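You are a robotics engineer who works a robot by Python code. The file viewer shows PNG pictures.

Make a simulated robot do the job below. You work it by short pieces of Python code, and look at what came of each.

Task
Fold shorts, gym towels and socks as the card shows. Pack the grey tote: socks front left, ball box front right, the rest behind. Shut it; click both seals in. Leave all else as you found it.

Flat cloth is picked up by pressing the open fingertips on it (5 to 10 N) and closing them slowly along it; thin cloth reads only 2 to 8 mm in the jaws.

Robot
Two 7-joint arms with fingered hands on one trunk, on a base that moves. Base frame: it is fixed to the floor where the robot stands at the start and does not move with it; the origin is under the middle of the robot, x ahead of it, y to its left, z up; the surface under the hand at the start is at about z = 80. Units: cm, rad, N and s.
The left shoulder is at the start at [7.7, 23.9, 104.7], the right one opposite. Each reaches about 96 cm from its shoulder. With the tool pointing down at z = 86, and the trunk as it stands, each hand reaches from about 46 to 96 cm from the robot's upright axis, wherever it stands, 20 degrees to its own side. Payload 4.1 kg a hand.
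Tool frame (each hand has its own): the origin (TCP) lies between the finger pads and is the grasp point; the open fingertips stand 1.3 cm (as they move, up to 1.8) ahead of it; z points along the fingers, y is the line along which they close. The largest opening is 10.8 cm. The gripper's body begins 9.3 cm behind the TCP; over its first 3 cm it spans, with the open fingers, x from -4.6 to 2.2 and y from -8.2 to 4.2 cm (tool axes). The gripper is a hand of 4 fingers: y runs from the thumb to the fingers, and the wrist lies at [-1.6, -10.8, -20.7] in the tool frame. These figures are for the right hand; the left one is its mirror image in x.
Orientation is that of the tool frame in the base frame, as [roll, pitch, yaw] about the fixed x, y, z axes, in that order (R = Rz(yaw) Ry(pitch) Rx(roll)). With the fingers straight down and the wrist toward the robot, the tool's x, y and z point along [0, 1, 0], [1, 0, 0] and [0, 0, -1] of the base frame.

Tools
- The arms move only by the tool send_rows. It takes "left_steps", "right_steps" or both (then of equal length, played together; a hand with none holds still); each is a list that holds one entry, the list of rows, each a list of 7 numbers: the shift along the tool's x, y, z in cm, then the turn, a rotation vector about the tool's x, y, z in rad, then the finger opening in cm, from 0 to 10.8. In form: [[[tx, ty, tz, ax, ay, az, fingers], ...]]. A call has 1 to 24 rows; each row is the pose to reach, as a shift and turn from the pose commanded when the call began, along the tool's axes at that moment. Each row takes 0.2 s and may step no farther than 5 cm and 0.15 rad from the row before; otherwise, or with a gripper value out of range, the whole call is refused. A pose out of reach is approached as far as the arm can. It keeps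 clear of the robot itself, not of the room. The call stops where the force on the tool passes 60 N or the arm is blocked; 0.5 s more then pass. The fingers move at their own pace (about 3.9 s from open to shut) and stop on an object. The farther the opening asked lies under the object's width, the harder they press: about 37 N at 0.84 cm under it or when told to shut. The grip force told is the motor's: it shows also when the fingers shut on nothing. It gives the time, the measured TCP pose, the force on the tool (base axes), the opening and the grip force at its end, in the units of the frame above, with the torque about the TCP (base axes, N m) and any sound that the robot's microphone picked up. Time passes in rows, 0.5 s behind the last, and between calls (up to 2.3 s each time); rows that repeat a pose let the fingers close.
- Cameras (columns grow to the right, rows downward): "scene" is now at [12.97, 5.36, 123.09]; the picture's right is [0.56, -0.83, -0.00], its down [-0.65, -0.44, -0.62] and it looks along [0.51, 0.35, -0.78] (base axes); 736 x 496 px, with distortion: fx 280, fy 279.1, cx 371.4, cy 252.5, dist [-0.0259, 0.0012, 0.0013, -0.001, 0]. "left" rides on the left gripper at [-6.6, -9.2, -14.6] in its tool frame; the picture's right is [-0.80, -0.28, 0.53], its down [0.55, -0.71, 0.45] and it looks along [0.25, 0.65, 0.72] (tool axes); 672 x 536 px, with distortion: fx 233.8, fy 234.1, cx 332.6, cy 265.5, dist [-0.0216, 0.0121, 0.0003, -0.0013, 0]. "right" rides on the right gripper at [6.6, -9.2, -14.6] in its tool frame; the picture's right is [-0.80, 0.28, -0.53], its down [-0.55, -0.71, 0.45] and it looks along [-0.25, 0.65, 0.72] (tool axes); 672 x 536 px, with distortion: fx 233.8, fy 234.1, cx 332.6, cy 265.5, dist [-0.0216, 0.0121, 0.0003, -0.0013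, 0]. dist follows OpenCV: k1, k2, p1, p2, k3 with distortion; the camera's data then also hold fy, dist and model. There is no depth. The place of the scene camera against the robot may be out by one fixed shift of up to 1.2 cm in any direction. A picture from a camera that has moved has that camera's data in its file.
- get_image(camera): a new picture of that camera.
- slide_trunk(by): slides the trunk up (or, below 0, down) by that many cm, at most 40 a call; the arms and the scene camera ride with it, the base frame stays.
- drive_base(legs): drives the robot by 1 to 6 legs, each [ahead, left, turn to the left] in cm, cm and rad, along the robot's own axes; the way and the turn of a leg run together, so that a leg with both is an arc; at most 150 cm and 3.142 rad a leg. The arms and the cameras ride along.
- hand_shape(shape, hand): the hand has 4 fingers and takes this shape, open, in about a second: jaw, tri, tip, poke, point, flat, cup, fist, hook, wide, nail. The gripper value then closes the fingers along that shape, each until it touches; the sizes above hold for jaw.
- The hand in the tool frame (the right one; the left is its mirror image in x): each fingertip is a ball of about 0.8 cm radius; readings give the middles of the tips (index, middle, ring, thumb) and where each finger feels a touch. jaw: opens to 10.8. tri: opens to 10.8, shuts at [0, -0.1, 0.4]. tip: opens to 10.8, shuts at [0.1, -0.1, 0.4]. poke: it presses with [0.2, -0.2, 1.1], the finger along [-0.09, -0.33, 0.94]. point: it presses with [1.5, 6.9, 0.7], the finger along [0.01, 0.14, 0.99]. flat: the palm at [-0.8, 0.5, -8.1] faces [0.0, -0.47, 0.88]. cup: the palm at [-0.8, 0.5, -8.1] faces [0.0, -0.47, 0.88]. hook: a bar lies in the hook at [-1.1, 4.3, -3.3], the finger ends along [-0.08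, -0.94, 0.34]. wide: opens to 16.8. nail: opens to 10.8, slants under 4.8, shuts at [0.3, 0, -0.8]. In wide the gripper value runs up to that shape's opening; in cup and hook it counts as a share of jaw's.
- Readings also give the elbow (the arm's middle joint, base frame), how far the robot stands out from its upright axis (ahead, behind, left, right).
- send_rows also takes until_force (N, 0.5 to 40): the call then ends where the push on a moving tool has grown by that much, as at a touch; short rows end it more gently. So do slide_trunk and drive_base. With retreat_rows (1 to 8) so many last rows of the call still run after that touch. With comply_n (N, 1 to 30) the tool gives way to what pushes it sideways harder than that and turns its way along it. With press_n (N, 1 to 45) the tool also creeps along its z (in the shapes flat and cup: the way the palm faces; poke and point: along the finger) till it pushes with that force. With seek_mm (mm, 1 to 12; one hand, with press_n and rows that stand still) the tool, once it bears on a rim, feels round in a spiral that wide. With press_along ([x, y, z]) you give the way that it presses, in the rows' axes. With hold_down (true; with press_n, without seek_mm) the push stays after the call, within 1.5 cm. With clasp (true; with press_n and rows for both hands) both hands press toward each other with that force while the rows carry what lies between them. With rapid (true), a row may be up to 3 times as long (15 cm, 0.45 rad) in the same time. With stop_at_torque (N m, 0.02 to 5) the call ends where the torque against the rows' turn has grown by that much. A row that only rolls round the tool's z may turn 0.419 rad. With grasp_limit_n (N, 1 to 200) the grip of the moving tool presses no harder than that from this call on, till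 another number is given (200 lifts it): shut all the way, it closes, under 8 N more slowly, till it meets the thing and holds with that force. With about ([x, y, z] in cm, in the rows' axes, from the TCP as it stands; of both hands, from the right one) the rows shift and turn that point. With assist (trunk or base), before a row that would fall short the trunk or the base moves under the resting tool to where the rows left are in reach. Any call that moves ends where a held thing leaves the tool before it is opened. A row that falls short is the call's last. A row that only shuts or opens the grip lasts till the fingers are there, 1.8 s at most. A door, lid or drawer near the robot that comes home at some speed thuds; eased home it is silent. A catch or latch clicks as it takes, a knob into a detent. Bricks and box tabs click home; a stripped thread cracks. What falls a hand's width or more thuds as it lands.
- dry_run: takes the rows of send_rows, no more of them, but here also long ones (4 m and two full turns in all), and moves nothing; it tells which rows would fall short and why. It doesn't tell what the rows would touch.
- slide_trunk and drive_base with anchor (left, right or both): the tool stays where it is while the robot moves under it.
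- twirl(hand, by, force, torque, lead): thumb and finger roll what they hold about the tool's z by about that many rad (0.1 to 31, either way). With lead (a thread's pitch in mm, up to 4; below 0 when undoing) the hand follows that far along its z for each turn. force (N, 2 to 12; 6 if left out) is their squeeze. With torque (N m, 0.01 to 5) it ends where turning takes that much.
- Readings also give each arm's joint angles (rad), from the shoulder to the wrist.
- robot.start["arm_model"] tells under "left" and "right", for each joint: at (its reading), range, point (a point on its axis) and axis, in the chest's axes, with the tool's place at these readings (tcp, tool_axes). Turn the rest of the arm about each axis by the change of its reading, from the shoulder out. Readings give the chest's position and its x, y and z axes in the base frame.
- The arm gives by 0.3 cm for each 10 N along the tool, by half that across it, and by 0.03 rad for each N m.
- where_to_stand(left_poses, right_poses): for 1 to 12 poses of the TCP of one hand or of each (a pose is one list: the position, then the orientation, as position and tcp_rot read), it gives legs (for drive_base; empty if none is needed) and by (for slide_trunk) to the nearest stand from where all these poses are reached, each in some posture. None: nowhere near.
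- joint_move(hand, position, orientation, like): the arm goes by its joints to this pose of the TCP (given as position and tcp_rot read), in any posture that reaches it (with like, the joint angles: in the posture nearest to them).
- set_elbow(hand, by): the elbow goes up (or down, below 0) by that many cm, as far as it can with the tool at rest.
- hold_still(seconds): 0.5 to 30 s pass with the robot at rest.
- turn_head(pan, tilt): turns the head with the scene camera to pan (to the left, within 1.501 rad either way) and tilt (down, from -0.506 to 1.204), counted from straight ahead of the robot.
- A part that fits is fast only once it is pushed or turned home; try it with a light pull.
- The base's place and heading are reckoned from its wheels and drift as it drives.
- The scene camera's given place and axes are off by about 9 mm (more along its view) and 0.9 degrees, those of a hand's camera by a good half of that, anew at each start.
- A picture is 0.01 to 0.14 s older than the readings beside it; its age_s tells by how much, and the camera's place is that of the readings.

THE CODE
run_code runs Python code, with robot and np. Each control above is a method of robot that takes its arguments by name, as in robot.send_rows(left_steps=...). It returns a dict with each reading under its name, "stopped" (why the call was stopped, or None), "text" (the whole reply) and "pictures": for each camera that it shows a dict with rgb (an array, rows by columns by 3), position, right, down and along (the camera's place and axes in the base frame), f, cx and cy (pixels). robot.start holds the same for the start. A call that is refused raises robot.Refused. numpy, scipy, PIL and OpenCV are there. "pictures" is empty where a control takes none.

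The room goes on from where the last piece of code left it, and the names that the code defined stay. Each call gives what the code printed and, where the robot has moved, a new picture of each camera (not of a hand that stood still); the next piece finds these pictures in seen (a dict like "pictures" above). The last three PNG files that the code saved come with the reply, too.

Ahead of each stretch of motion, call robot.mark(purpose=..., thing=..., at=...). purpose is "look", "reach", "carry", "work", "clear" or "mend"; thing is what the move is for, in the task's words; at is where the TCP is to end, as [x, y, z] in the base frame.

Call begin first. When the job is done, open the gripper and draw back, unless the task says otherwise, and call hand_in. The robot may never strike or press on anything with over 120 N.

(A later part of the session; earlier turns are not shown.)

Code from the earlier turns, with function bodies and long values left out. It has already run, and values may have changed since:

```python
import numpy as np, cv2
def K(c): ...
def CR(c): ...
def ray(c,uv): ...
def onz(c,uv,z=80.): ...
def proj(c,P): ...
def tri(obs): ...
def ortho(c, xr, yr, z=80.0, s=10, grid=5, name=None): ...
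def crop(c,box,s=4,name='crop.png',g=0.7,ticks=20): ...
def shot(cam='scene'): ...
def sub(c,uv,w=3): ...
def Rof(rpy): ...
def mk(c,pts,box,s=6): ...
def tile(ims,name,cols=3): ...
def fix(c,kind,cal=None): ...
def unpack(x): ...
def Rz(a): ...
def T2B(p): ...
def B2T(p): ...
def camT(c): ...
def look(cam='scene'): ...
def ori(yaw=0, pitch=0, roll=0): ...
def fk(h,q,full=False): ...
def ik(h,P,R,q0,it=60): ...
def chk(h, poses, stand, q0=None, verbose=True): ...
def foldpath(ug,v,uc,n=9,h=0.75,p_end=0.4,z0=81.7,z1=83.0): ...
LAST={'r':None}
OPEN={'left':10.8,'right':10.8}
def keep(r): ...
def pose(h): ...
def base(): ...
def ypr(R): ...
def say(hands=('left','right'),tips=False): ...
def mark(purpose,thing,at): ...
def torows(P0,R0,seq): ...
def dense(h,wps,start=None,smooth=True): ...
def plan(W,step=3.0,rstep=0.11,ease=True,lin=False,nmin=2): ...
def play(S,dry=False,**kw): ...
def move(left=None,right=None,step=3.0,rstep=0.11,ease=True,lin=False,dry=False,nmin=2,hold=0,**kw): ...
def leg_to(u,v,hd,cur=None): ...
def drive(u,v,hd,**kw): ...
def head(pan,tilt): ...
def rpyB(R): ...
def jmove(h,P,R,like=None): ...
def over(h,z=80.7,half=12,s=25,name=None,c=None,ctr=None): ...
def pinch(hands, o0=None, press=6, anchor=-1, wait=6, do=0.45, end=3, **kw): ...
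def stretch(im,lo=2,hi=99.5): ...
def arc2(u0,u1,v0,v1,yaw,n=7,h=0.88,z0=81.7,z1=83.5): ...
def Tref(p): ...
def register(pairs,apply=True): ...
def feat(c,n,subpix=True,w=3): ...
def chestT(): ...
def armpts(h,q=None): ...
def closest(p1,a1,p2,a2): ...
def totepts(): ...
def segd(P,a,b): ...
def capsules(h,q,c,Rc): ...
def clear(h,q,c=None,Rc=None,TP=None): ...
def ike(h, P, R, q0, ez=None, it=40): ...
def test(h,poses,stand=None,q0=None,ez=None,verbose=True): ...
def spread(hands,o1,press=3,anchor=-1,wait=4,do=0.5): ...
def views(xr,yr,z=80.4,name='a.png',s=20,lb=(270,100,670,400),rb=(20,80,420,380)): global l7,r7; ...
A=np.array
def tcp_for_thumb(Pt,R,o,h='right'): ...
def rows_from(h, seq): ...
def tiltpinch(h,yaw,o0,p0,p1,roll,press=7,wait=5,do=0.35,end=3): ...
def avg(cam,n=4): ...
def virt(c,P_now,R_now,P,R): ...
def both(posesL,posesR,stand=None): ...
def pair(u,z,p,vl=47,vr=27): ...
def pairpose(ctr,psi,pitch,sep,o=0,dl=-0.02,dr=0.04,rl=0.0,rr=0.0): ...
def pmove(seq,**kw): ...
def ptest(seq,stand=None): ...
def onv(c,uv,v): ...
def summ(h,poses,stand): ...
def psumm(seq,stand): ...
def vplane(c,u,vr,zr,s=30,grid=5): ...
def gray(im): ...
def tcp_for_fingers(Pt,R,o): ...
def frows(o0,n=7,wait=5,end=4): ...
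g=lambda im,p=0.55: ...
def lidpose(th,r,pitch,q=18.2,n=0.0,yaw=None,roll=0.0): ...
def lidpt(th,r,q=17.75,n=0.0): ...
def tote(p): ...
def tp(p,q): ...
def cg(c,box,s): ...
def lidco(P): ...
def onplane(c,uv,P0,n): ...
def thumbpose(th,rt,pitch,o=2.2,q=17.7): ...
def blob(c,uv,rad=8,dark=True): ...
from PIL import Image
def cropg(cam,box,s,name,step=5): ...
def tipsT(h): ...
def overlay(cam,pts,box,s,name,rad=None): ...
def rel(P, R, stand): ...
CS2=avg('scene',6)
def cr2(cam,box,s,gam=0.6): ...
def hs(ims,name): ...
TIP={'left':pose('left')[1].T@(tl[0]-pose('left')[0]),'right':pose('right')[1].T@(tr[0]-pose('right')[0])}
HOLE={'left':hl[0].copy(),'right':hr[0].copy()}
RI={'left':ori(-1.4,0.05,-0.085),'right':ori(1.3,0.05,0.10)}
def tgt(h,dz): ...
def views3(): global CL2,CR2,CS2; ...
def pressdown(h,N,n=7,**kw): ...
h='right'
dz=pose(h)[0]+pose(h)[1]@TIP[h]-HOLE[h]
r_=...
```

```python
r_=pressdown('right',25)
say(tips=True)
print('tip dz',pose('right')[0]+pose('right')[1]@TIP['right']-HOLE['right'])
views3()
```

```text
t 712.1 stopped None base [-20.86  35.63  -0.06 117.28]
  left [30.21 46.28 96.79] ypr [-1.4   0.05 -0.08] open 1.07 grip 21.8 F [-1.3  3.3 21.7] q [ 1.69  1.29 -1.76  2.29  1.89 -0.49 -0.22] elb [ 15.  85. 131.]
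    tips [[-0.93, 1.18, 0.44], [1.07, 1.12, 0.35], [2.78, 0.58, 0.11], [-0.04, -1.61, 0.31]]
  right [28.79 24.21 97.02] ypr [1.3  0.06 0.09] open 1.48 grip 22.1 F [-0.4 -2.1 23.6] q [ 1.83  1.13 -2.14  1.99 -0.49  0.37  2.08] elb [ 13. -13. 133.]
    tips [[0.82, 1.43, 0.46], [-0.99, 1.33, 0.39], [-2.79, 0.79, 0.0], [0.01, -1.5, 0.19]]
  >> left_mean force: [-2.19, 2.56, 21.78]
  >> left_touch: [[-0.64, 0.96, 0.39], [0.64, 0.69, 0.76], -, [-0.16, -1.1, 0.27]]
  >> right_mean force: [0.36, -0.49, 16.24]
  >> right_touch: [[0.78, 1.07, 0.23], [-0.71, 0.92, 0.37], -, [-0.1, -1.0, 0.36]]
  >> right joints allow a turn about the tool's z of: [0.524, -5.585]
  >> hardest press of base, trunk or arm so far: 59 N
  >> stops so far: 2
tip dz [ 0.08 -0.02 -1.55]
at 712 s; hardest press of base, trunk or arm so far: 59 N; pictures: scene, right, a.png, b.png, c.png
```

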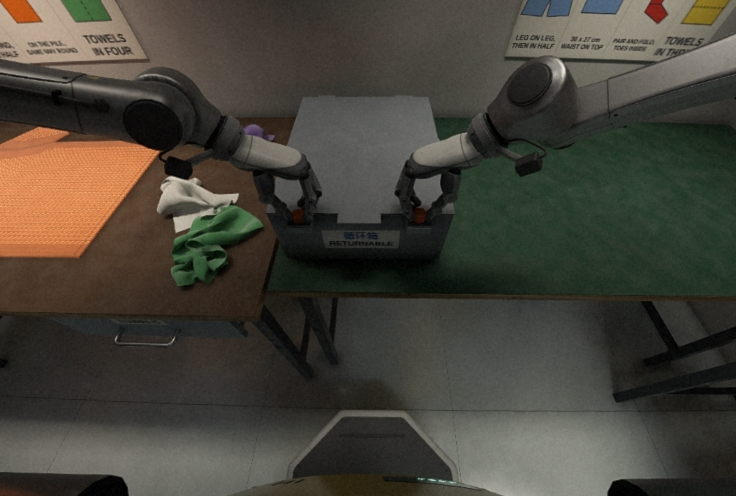

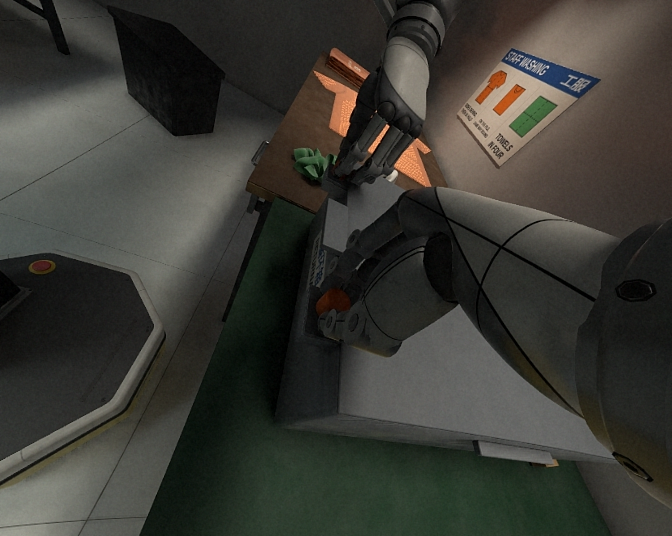

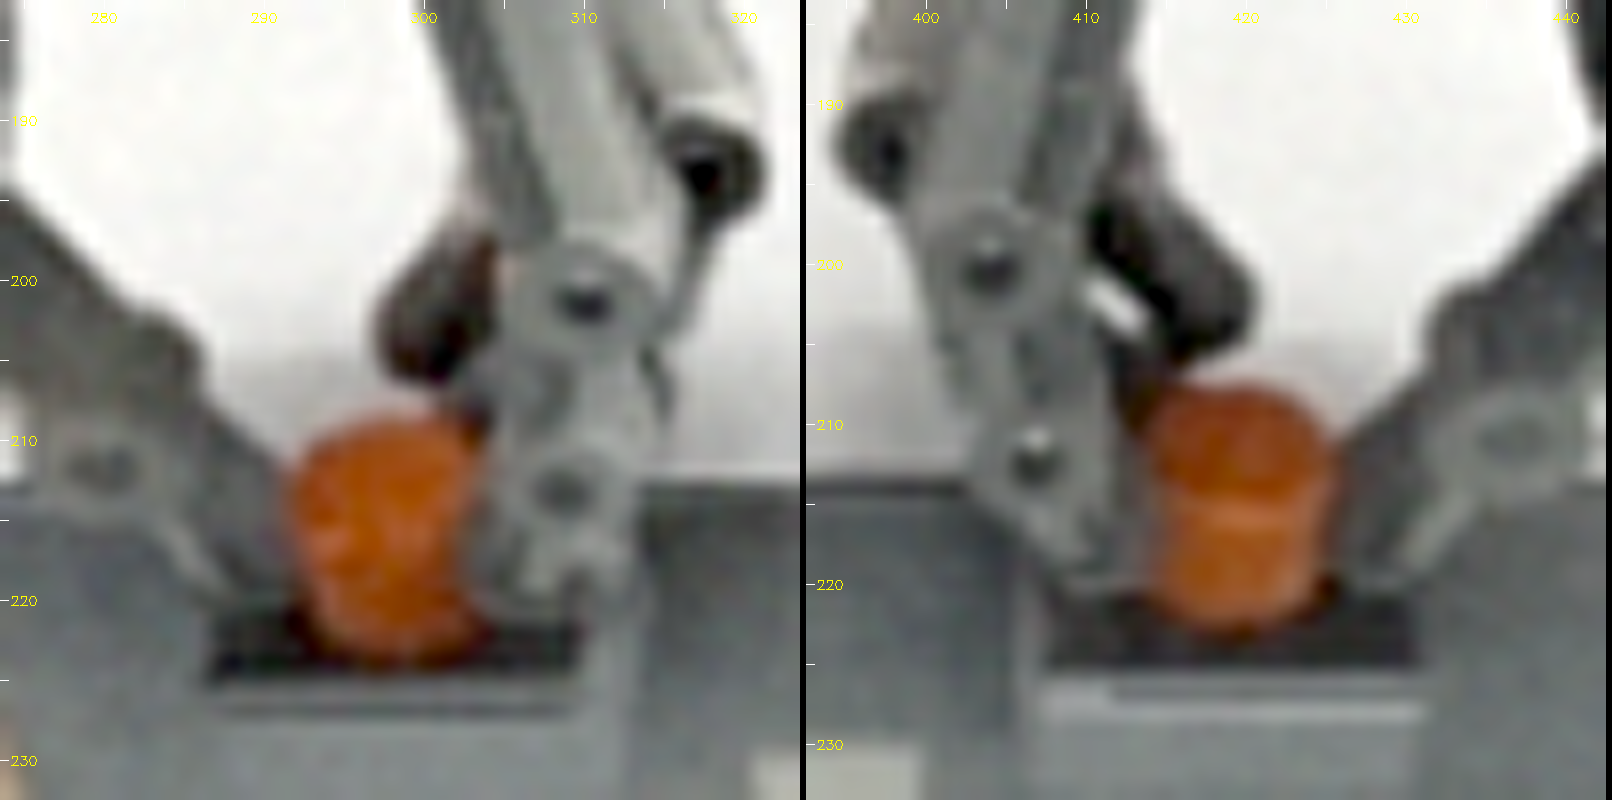

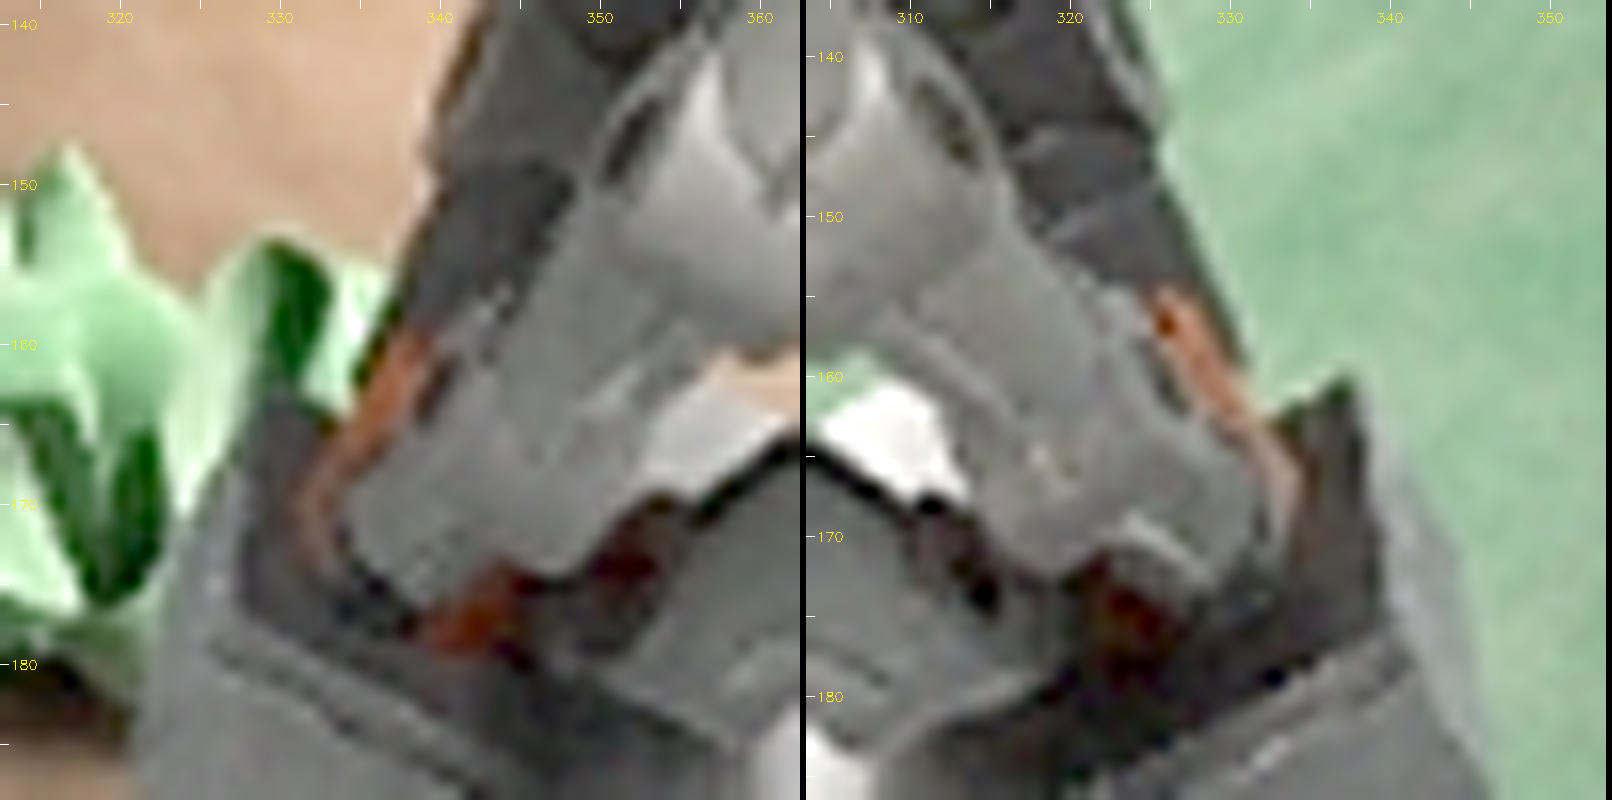

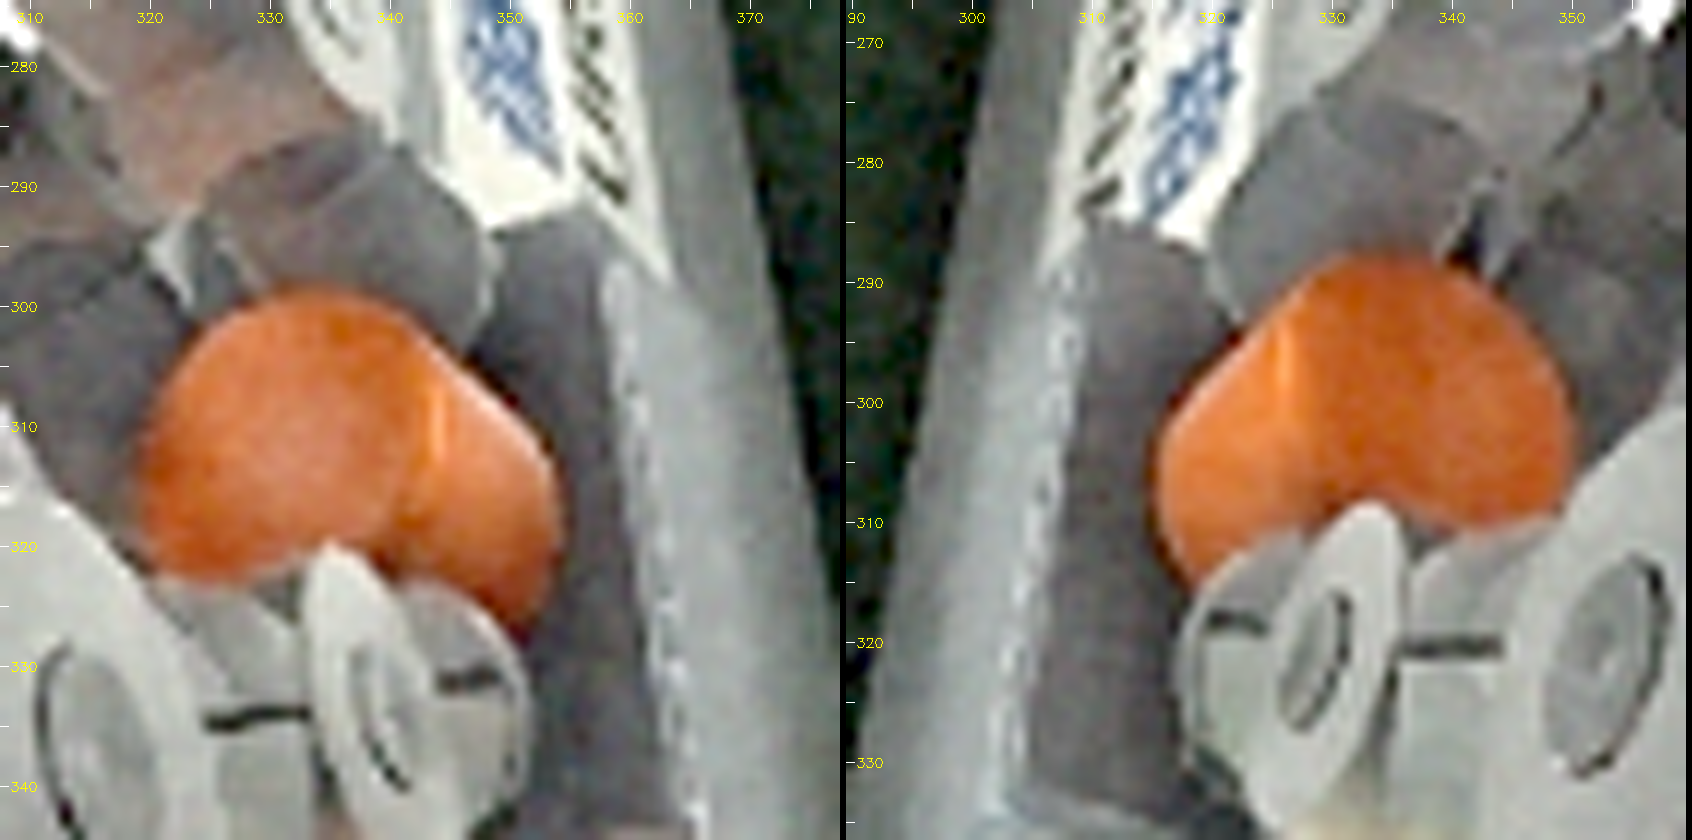

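```python
r_=pressdown('right',35,n=8,grasp_limit_n=34)
say(tips=True)
print('tip dz',pose('right')[0]+pose('right')[1]@TIP['right']-HOLE['right'])
views3()
```

```text
t 714.2 stopped None base [-20.86  35.63  -0.06 117.28]
  left [30.2  46.28 96.8 ] ypr [-1.4   0.05 -0.08] open 1.07 grip 21.8 F [-0.1  3.8 20.6] q [ 1.69  1.29 -1.76  2.28  1.89 -0.49 -0.22] elb [ 15.  85. 131.]
    tips [[-0.93, 1.18, 0.44], [1.07, 1.12, 0.35], [2.78, 0.58, 0.11], [-0.04, -1.61, 0.31]]
  right [28.8  24.19 96.66] ypr [1.3  0.06 0.09] open 1.3 grip 33.7 F [-1.8 -5.6 34.5] q [ 1.82  1.13 -2.14  1.99 -0.5   0.36  2.07] elb [ 13. -13. 133.]
    tips [[1.08, 1.24, 0.45], [-0.85, 1.34, 0.28], [-2.79, 0.79, 0.0], [0.02, -1.33, 0.17]]
  >> left_mean force: [-0.89, 3.8, 20.83]
  >> left_touch: [[-0.75, 0.79, 0.38], [0.62, 0.76, 0.79], -, [-0.07, -1.1, 0.34]]
  >> right_mean force: [-0.45, -5.35, 31.81]
  >> right_touch: [[0.83, 1.05, 0.3], [-0.86, 1.05, 0.92], -, [0.04, -0.96, 0.4]]
  >> right joints allow a turn about the tool's z of: [0.524, -5.585]
  >> heard: snap
  >> hardest press of base, trunk or arm so far: 59 N
  >> stops so far: 2
tip dz [ 0.1  -0.04 -1.91]
at 714 s; hardest press of base, trunk or arm so far: 59 N; pictures: scene, right, a.png, b.png, c.png
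```

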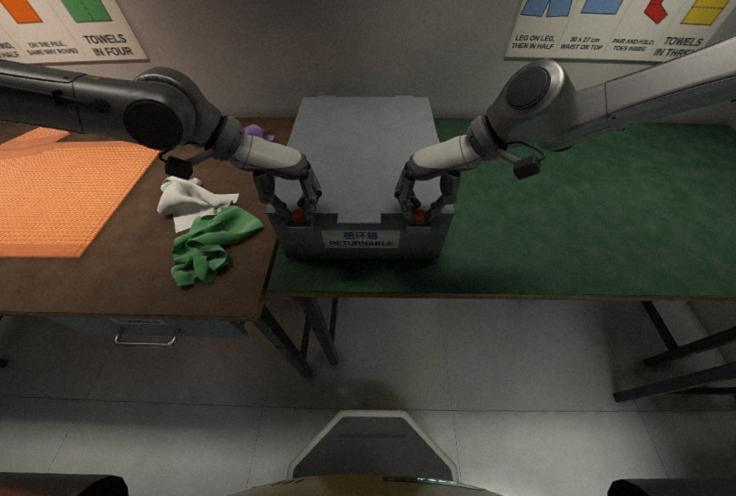

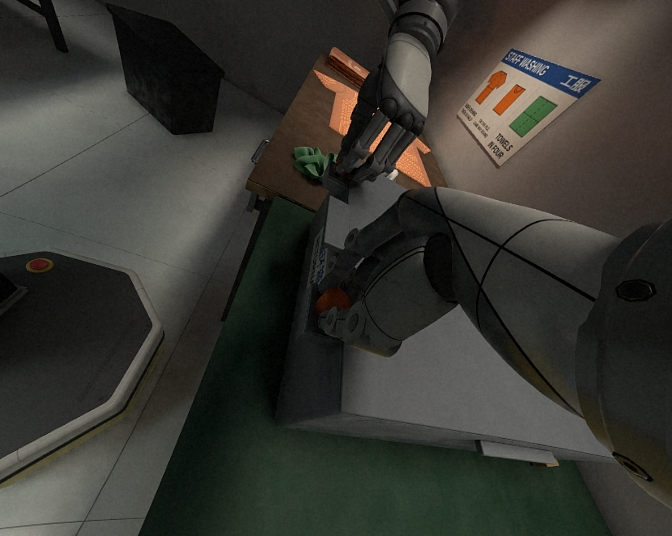

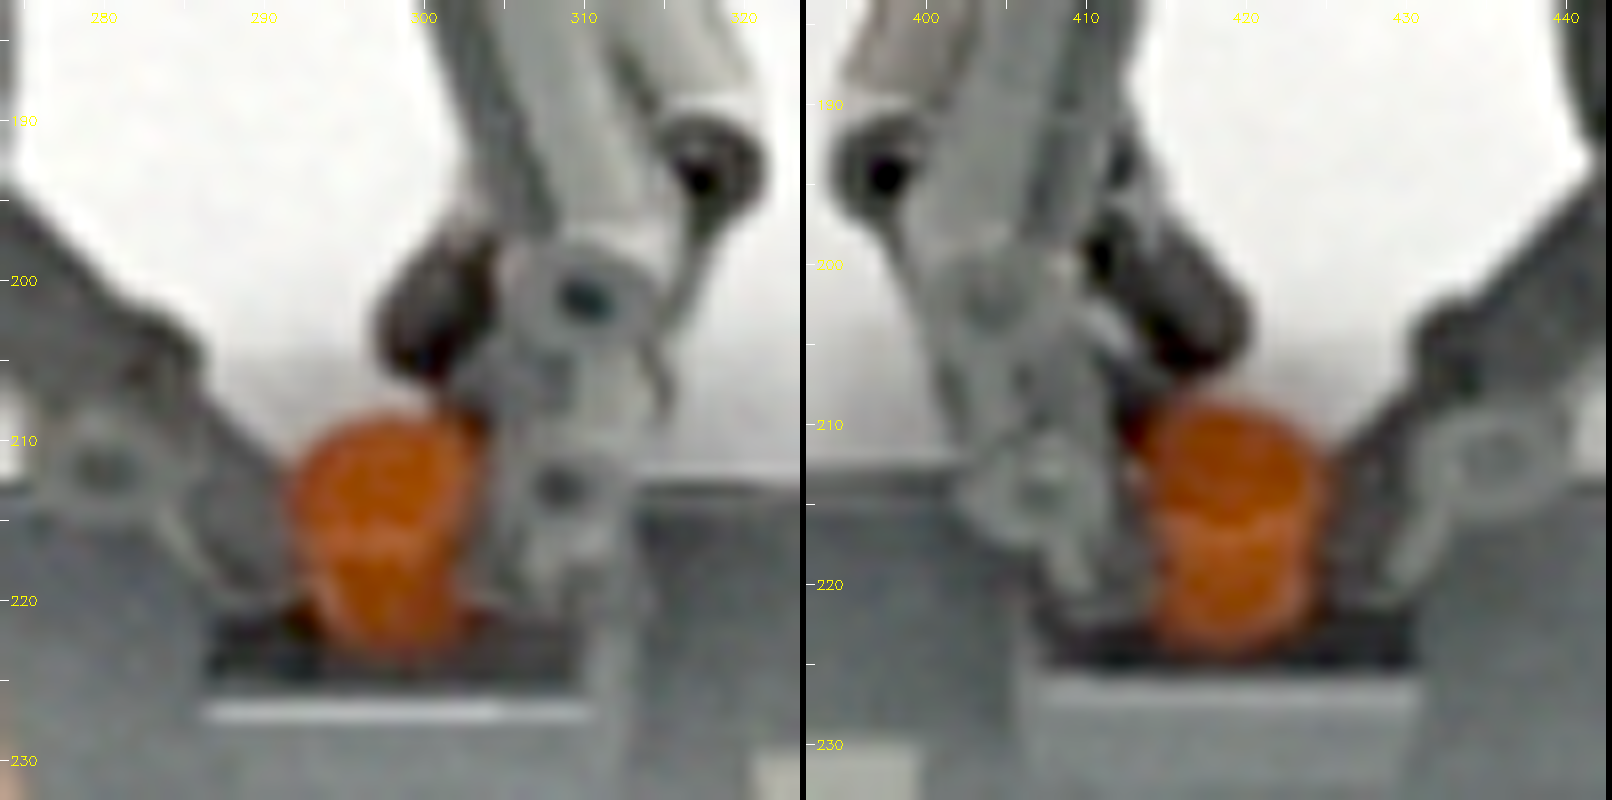

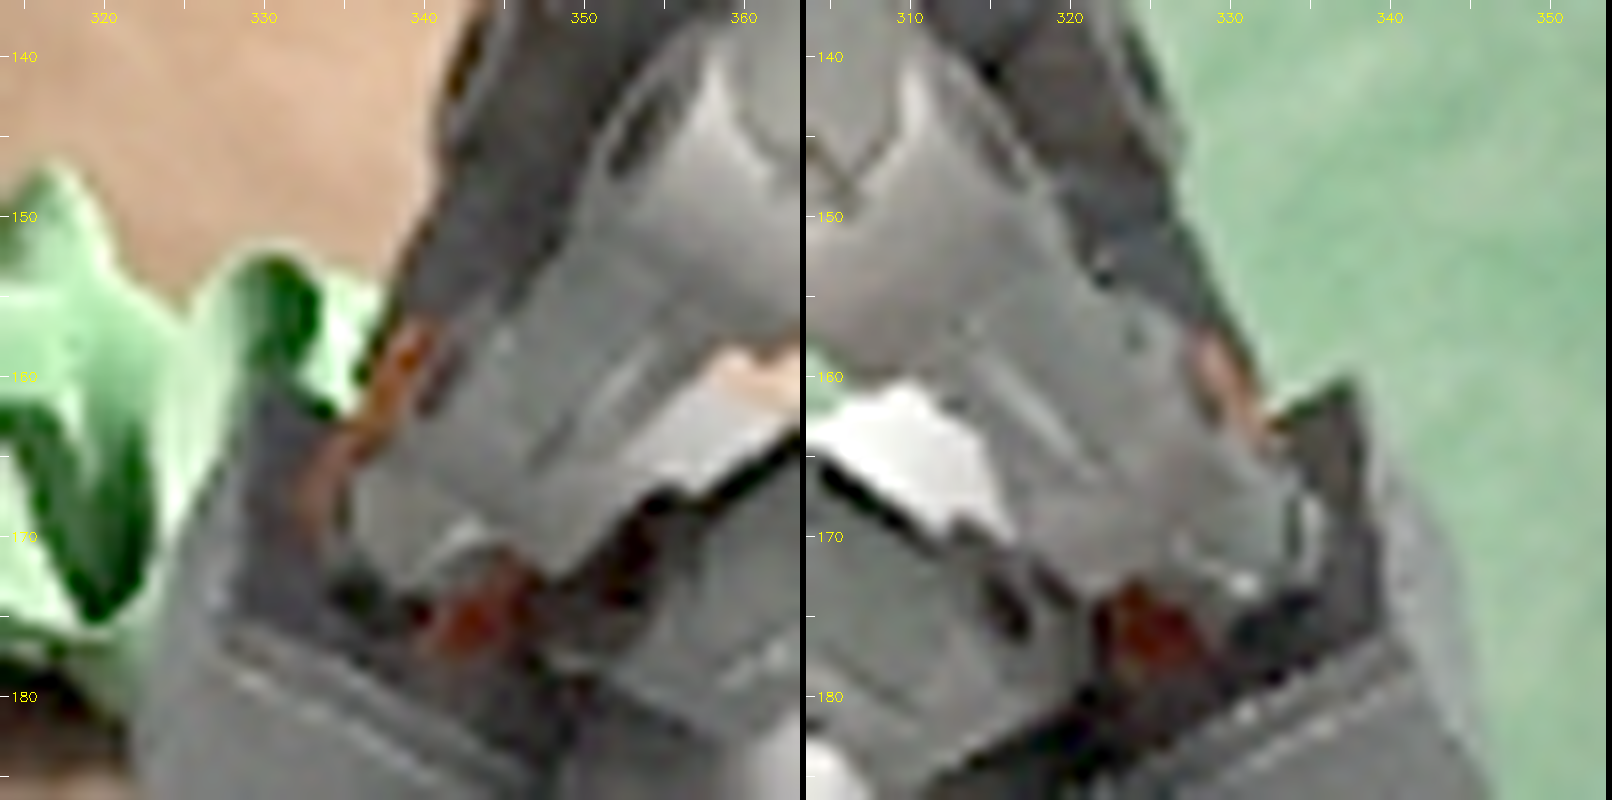

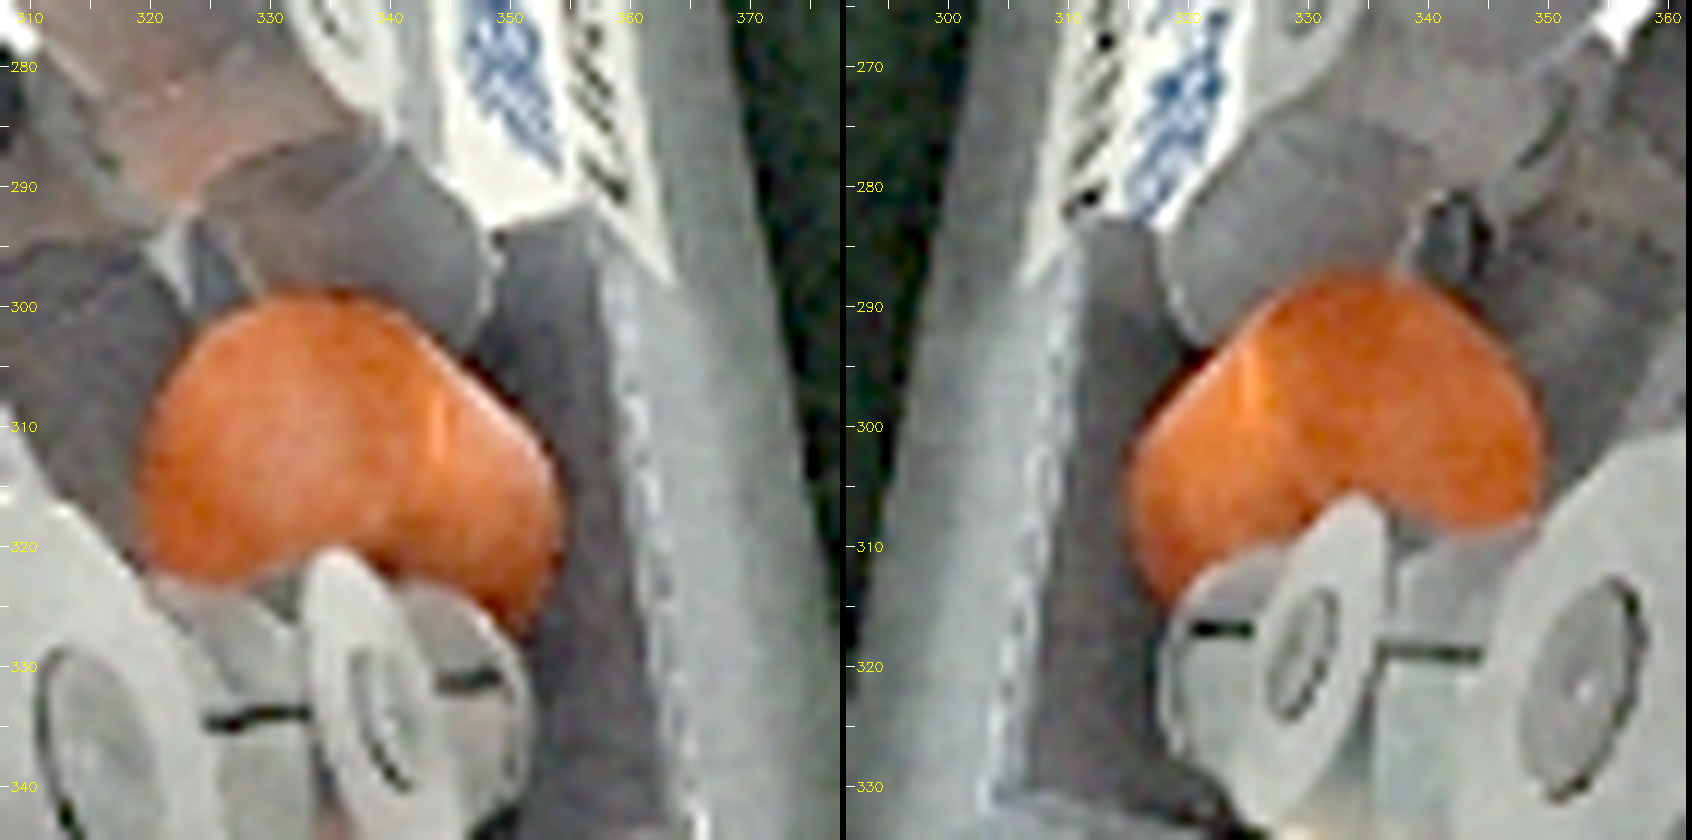

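```python
def lift_rows(h,dz,n=4,hold=2,op=0.0):
    d=pose(h)[1].T@A((0,0,1.0))
    return [[*(d*dz*min(1,(i+1)/n)).round(4).tolist(),0,0,0,op] for i in range(n+hold)]
mark('work','right seal',tuple(pose('right')[0]+A((0,0,0.3))))
keep(robot.send_rows(right_steps=[lift_rows('right',1.5)]))
say()
```

```text
t 715.9 stopped None base [-20.86  35.64  -0.06 117.27]
  left [30.22 46.27 96.8 ] ypr [-1.4   0.06 -0.08] open 1.04 grip 21.9 F [-3.8  4.2 22.1] q [ 1.69  1.29 -1.76  2.29  1.88 -0.48 -0.21] elb [ 15.  85. 131.]
  right [28.79 24.15 96.76] ypr [1.3  0.05 0.1 ] open 1.17 grip 33.7 F [ 2.  -1.9  1.3] q [ 1.83  1.13 -2.15  2.   -0.5   0.36  2.08] elb [ 13. -13. 133.]
  >> left_mean force: [-4.58, 3.53, 21.92]
  >> left_touch: [[-0.72, 0.8, 0.38], [0.57, 0.68, 0.69], -, [-0.07, -1.15, 0.42]]
  >> right_mean force: [2.0, -1.87, 1.43]
  >> right_touch: [[0.8, 1.0, 0.32], [-0.65, 1.02, 0.65], -, [-0.01, -0.9, 0.21]]
  >> right joints allow a turn about the tool's z of: [0.524, -5.76]
  >> hardest press of base, trunk or arm so far: 59 N
  >> stops so far: 2
at 716 s; hardest press of base, trunk or arm so far: 59 N; pictures: scene
```

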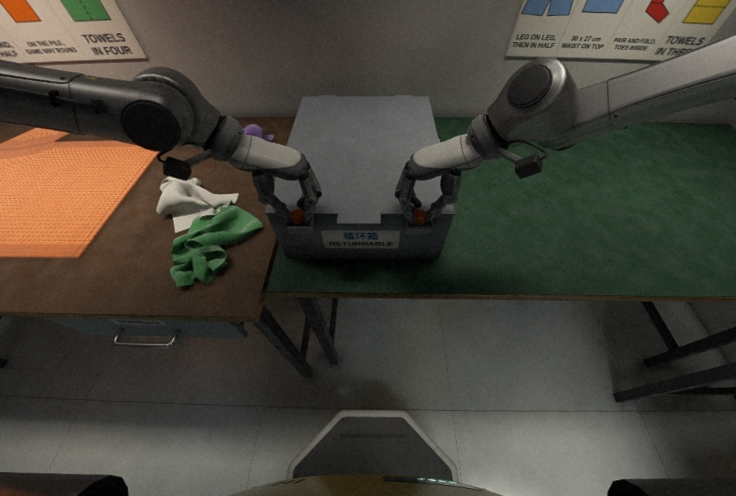

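```python
keep(robot.send_rows(right_steps=[lift_rows('right',0.38,n=2,hold=2)]))
say()
```

```text
t 717.2 stopped None base [-20.86  35.63  -0.06 117.26]
  left [30.23 46.27 96.8 ] ypr [-1.4   0.06 -0.08] open 1.04 grip 21.9 F [-4.9  4.5 22.9] q [ 1.69  1.29 -1.76  2.29  1.88 -0.48 -0.21] elb [ 15.  85. 131.]
  right [28.84 24.09 96.82] ypr [1.3  0.05 0.1 ] open 0.99 grip 34.1 F [ 3.8 -1.9 -5.9] q [ 1.84  1.13 -2.15  2.   -0.5   0.37  2.08] elb [ 13. -13. 133.]
  >> left_mean force: [-5.65, 3.81, 23.0]
  >> left_touch: [[-0.67, 0.83, 0.41], [0.61, 0.67, 0.65], -, [-0.08, -1.16, 0.35]]
  >> right_mean force: [4.26, -1.46, -5.73]
  >> right_touch: [[1.13, 1.02, 0.35], [-0.52, 1.06, 0.8], -, [0.08, -0.83, 0.37]]
  >> right joints allow a turn about the tool's z of: [0.524, -5.76]
  >> hardest press of base, trunk or arm so far: 59 N
  >> stops so far: 2
at 717 s; hardest press of base, trunk or arm so far: 59 N; pictures: scene
```

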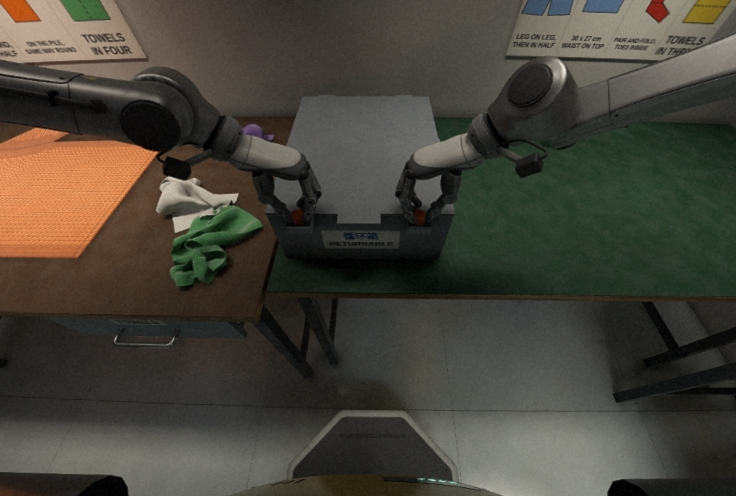

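```python
mark('work','left seal',tuple(pose('left')[0]+A((0,0,0.2))))
keep(robot.send_rows(right_steps=[lift_rows('right',-0.8)],left_steps=[lift_rows('left',1.4)]))
say()
```

```text
t 718.9 stopped None base [-20.86  35.63  -0.06 117.26]
  left [30.18 46.29 97.01] ypr [-1.4   0.05 -0.08] open 0.91 grip 21.9 F [ 0.7  1.5 -7.8] q [ 1.69  1.3  -1.75  2.29  1.89 -0.5  -0.21] elb [ 15.  85. 131.]
  right [28.75 24.08 96.76] ypr [1.3  0.06 0.1 ] open 1.01 grip 33.8 F [-3.7 -8.1 14.6] q [ 1.83  1.13 -2.14  2.   -0.5   0.37  2.07] elb [ 13. -13. 133.]
  >> left_mean force: [0.32, 1.46, -7.75]
  >> left_touch: [[-0.64, 0.89, 0.44], [0.53, 0.81, 0.58], -, [0.02, -1.16, 0.33]]
  >> right_mean force: [-2.34, -8.26, 14.39]
  >> right_touch: [[0.91, 1.11, 0.34], [-0.87, 0.82, 0.87], -, [0.08, -0.73, 0.25]]
  >> left joints allow a turn about the tool's z of: [3.316, 0.0]
  >> right joints allow a turn about the tool's z of: [0.524, -5.76]
  >> hardest press of base, trunk or arm so far: 59 N
  >> stops so far: 2
at 719 s; hardest press of base, trunk or arm so far: 59 N; pictures: scene
```

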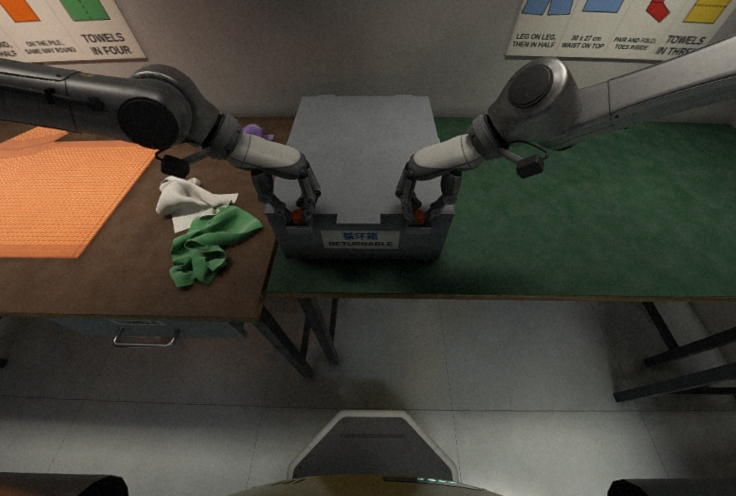

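```python
mark('clear','tote',(20,14,110))
keep(robot.send_rows(right_steps=[lift_rows('right',0.8,n=2,hold=4,op=4.0)],left_steps=[lift_rows('left',-0.25,n=2,hold=4,op=4.0)],grasp_limit_n=200))
OPEN['left']=OPEN['right']=4.0
say(tips=True)
if LAST['r']['left_opening']>3.2 and LAST['r']['right_opening']>3.2:
    Pl,Pr_=pose('left')[0],pose('right')[0]
    move(left=[(Pl+A((0,0,4)),RI['left'],5.0),(A((24,57,109)),ori(-1.2,0.15,-0.05),7.0)],right=[(Pr_+A((0,0,4)),RI['right'],5.0),(A((22.5,13.5,109)),ori(1.1,0.15,0.05),7.0)],step=2.4)
    say()
views3()
Image.fromarray(CS2['rgb'].astype(np.uint8)).resize((1472,992),Image.LANCZOS).save('s.png')
```

```text
t 720.5 stopped None base [-20.86  35.63  -0.06 117.26]
  left [30.25 46.25 97.  ] ypr [-1.4   0.05 -0.08] open 4.03 grip 0.0 F [-1.3 -1.9 -0.4] q [ 1.69  1.3  -1.75  2.3   1.89 -0.49 -0.21] elb [ 15.  85. 131.]
    tips [[-0.9, 2.86, 0.32], [1.02, 2.67, 0.43], [2.83, 2.85, 0.0], [0.21, -2.85, 0.34]]
  right [28.84 24.23 97.04] ypr [1.3  0.05 0.1 ] open 3.93 grip 0.1 F [ 0.7  1.  -0.3] q [ 1.84  1.13 -2.15  2.   -0.49  0.37  2.08] elb [ 13. -13. 133.]
    tips [[0.97, 2.67, 0.44], [-0.98, 2.79, 0.59], [-2.83, 2.83, 0.04], [-0.17, -2.83, 0.28]]
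  >> left_mean force: [-1.07, -2.09, -0.21]
  >> right_mean force: [0.39, 0.75, -0.67]
  >> left joints allow a turn about the tool's z of: [3.316, 0.0]
  >> right joints allow a turn about the tool's z of: [0.524, -5.76]
  >> hardest press of base, trunk or arm so far: 59 N
  >> stops so far: 2
t 723.0 stopped None base [-20.86  35.63  -0.06 117.19]
  left [ 23.96  56.93 109.  ] ypr [-1.2   0.15 -0.05] open 6.89 grip 0.0 F [-1.  -2.5 -0.4] q [ 1.84  1.83 -1.61  2.49  2.19 -0.68 -0.29] elb [ -4.  94. 132.]
  right [ 22.5   13.51 109.03] ypr [1.1  0.15 0.05] open 7.07 grip 0.1 F [0.8 0.8 0. ] q [ 2.09  1.67 -2.17  2.2  -0.7   0.58  2.33] elb [ -5. -23. 135.]
  >> left joints allow a turn about the tool's z of: [3.491, 0.0]
  >> right joints allow a turn about the tool's z of: [0.349, -5.76]
  >> hardest press of base, trunk or arm so far: 59 N
  >> stops so far: 2
at 723 s; hardest press of base, trunk or arm so far: 59 N; pictures: scene, right, left, b.png, c.png, s.png
```

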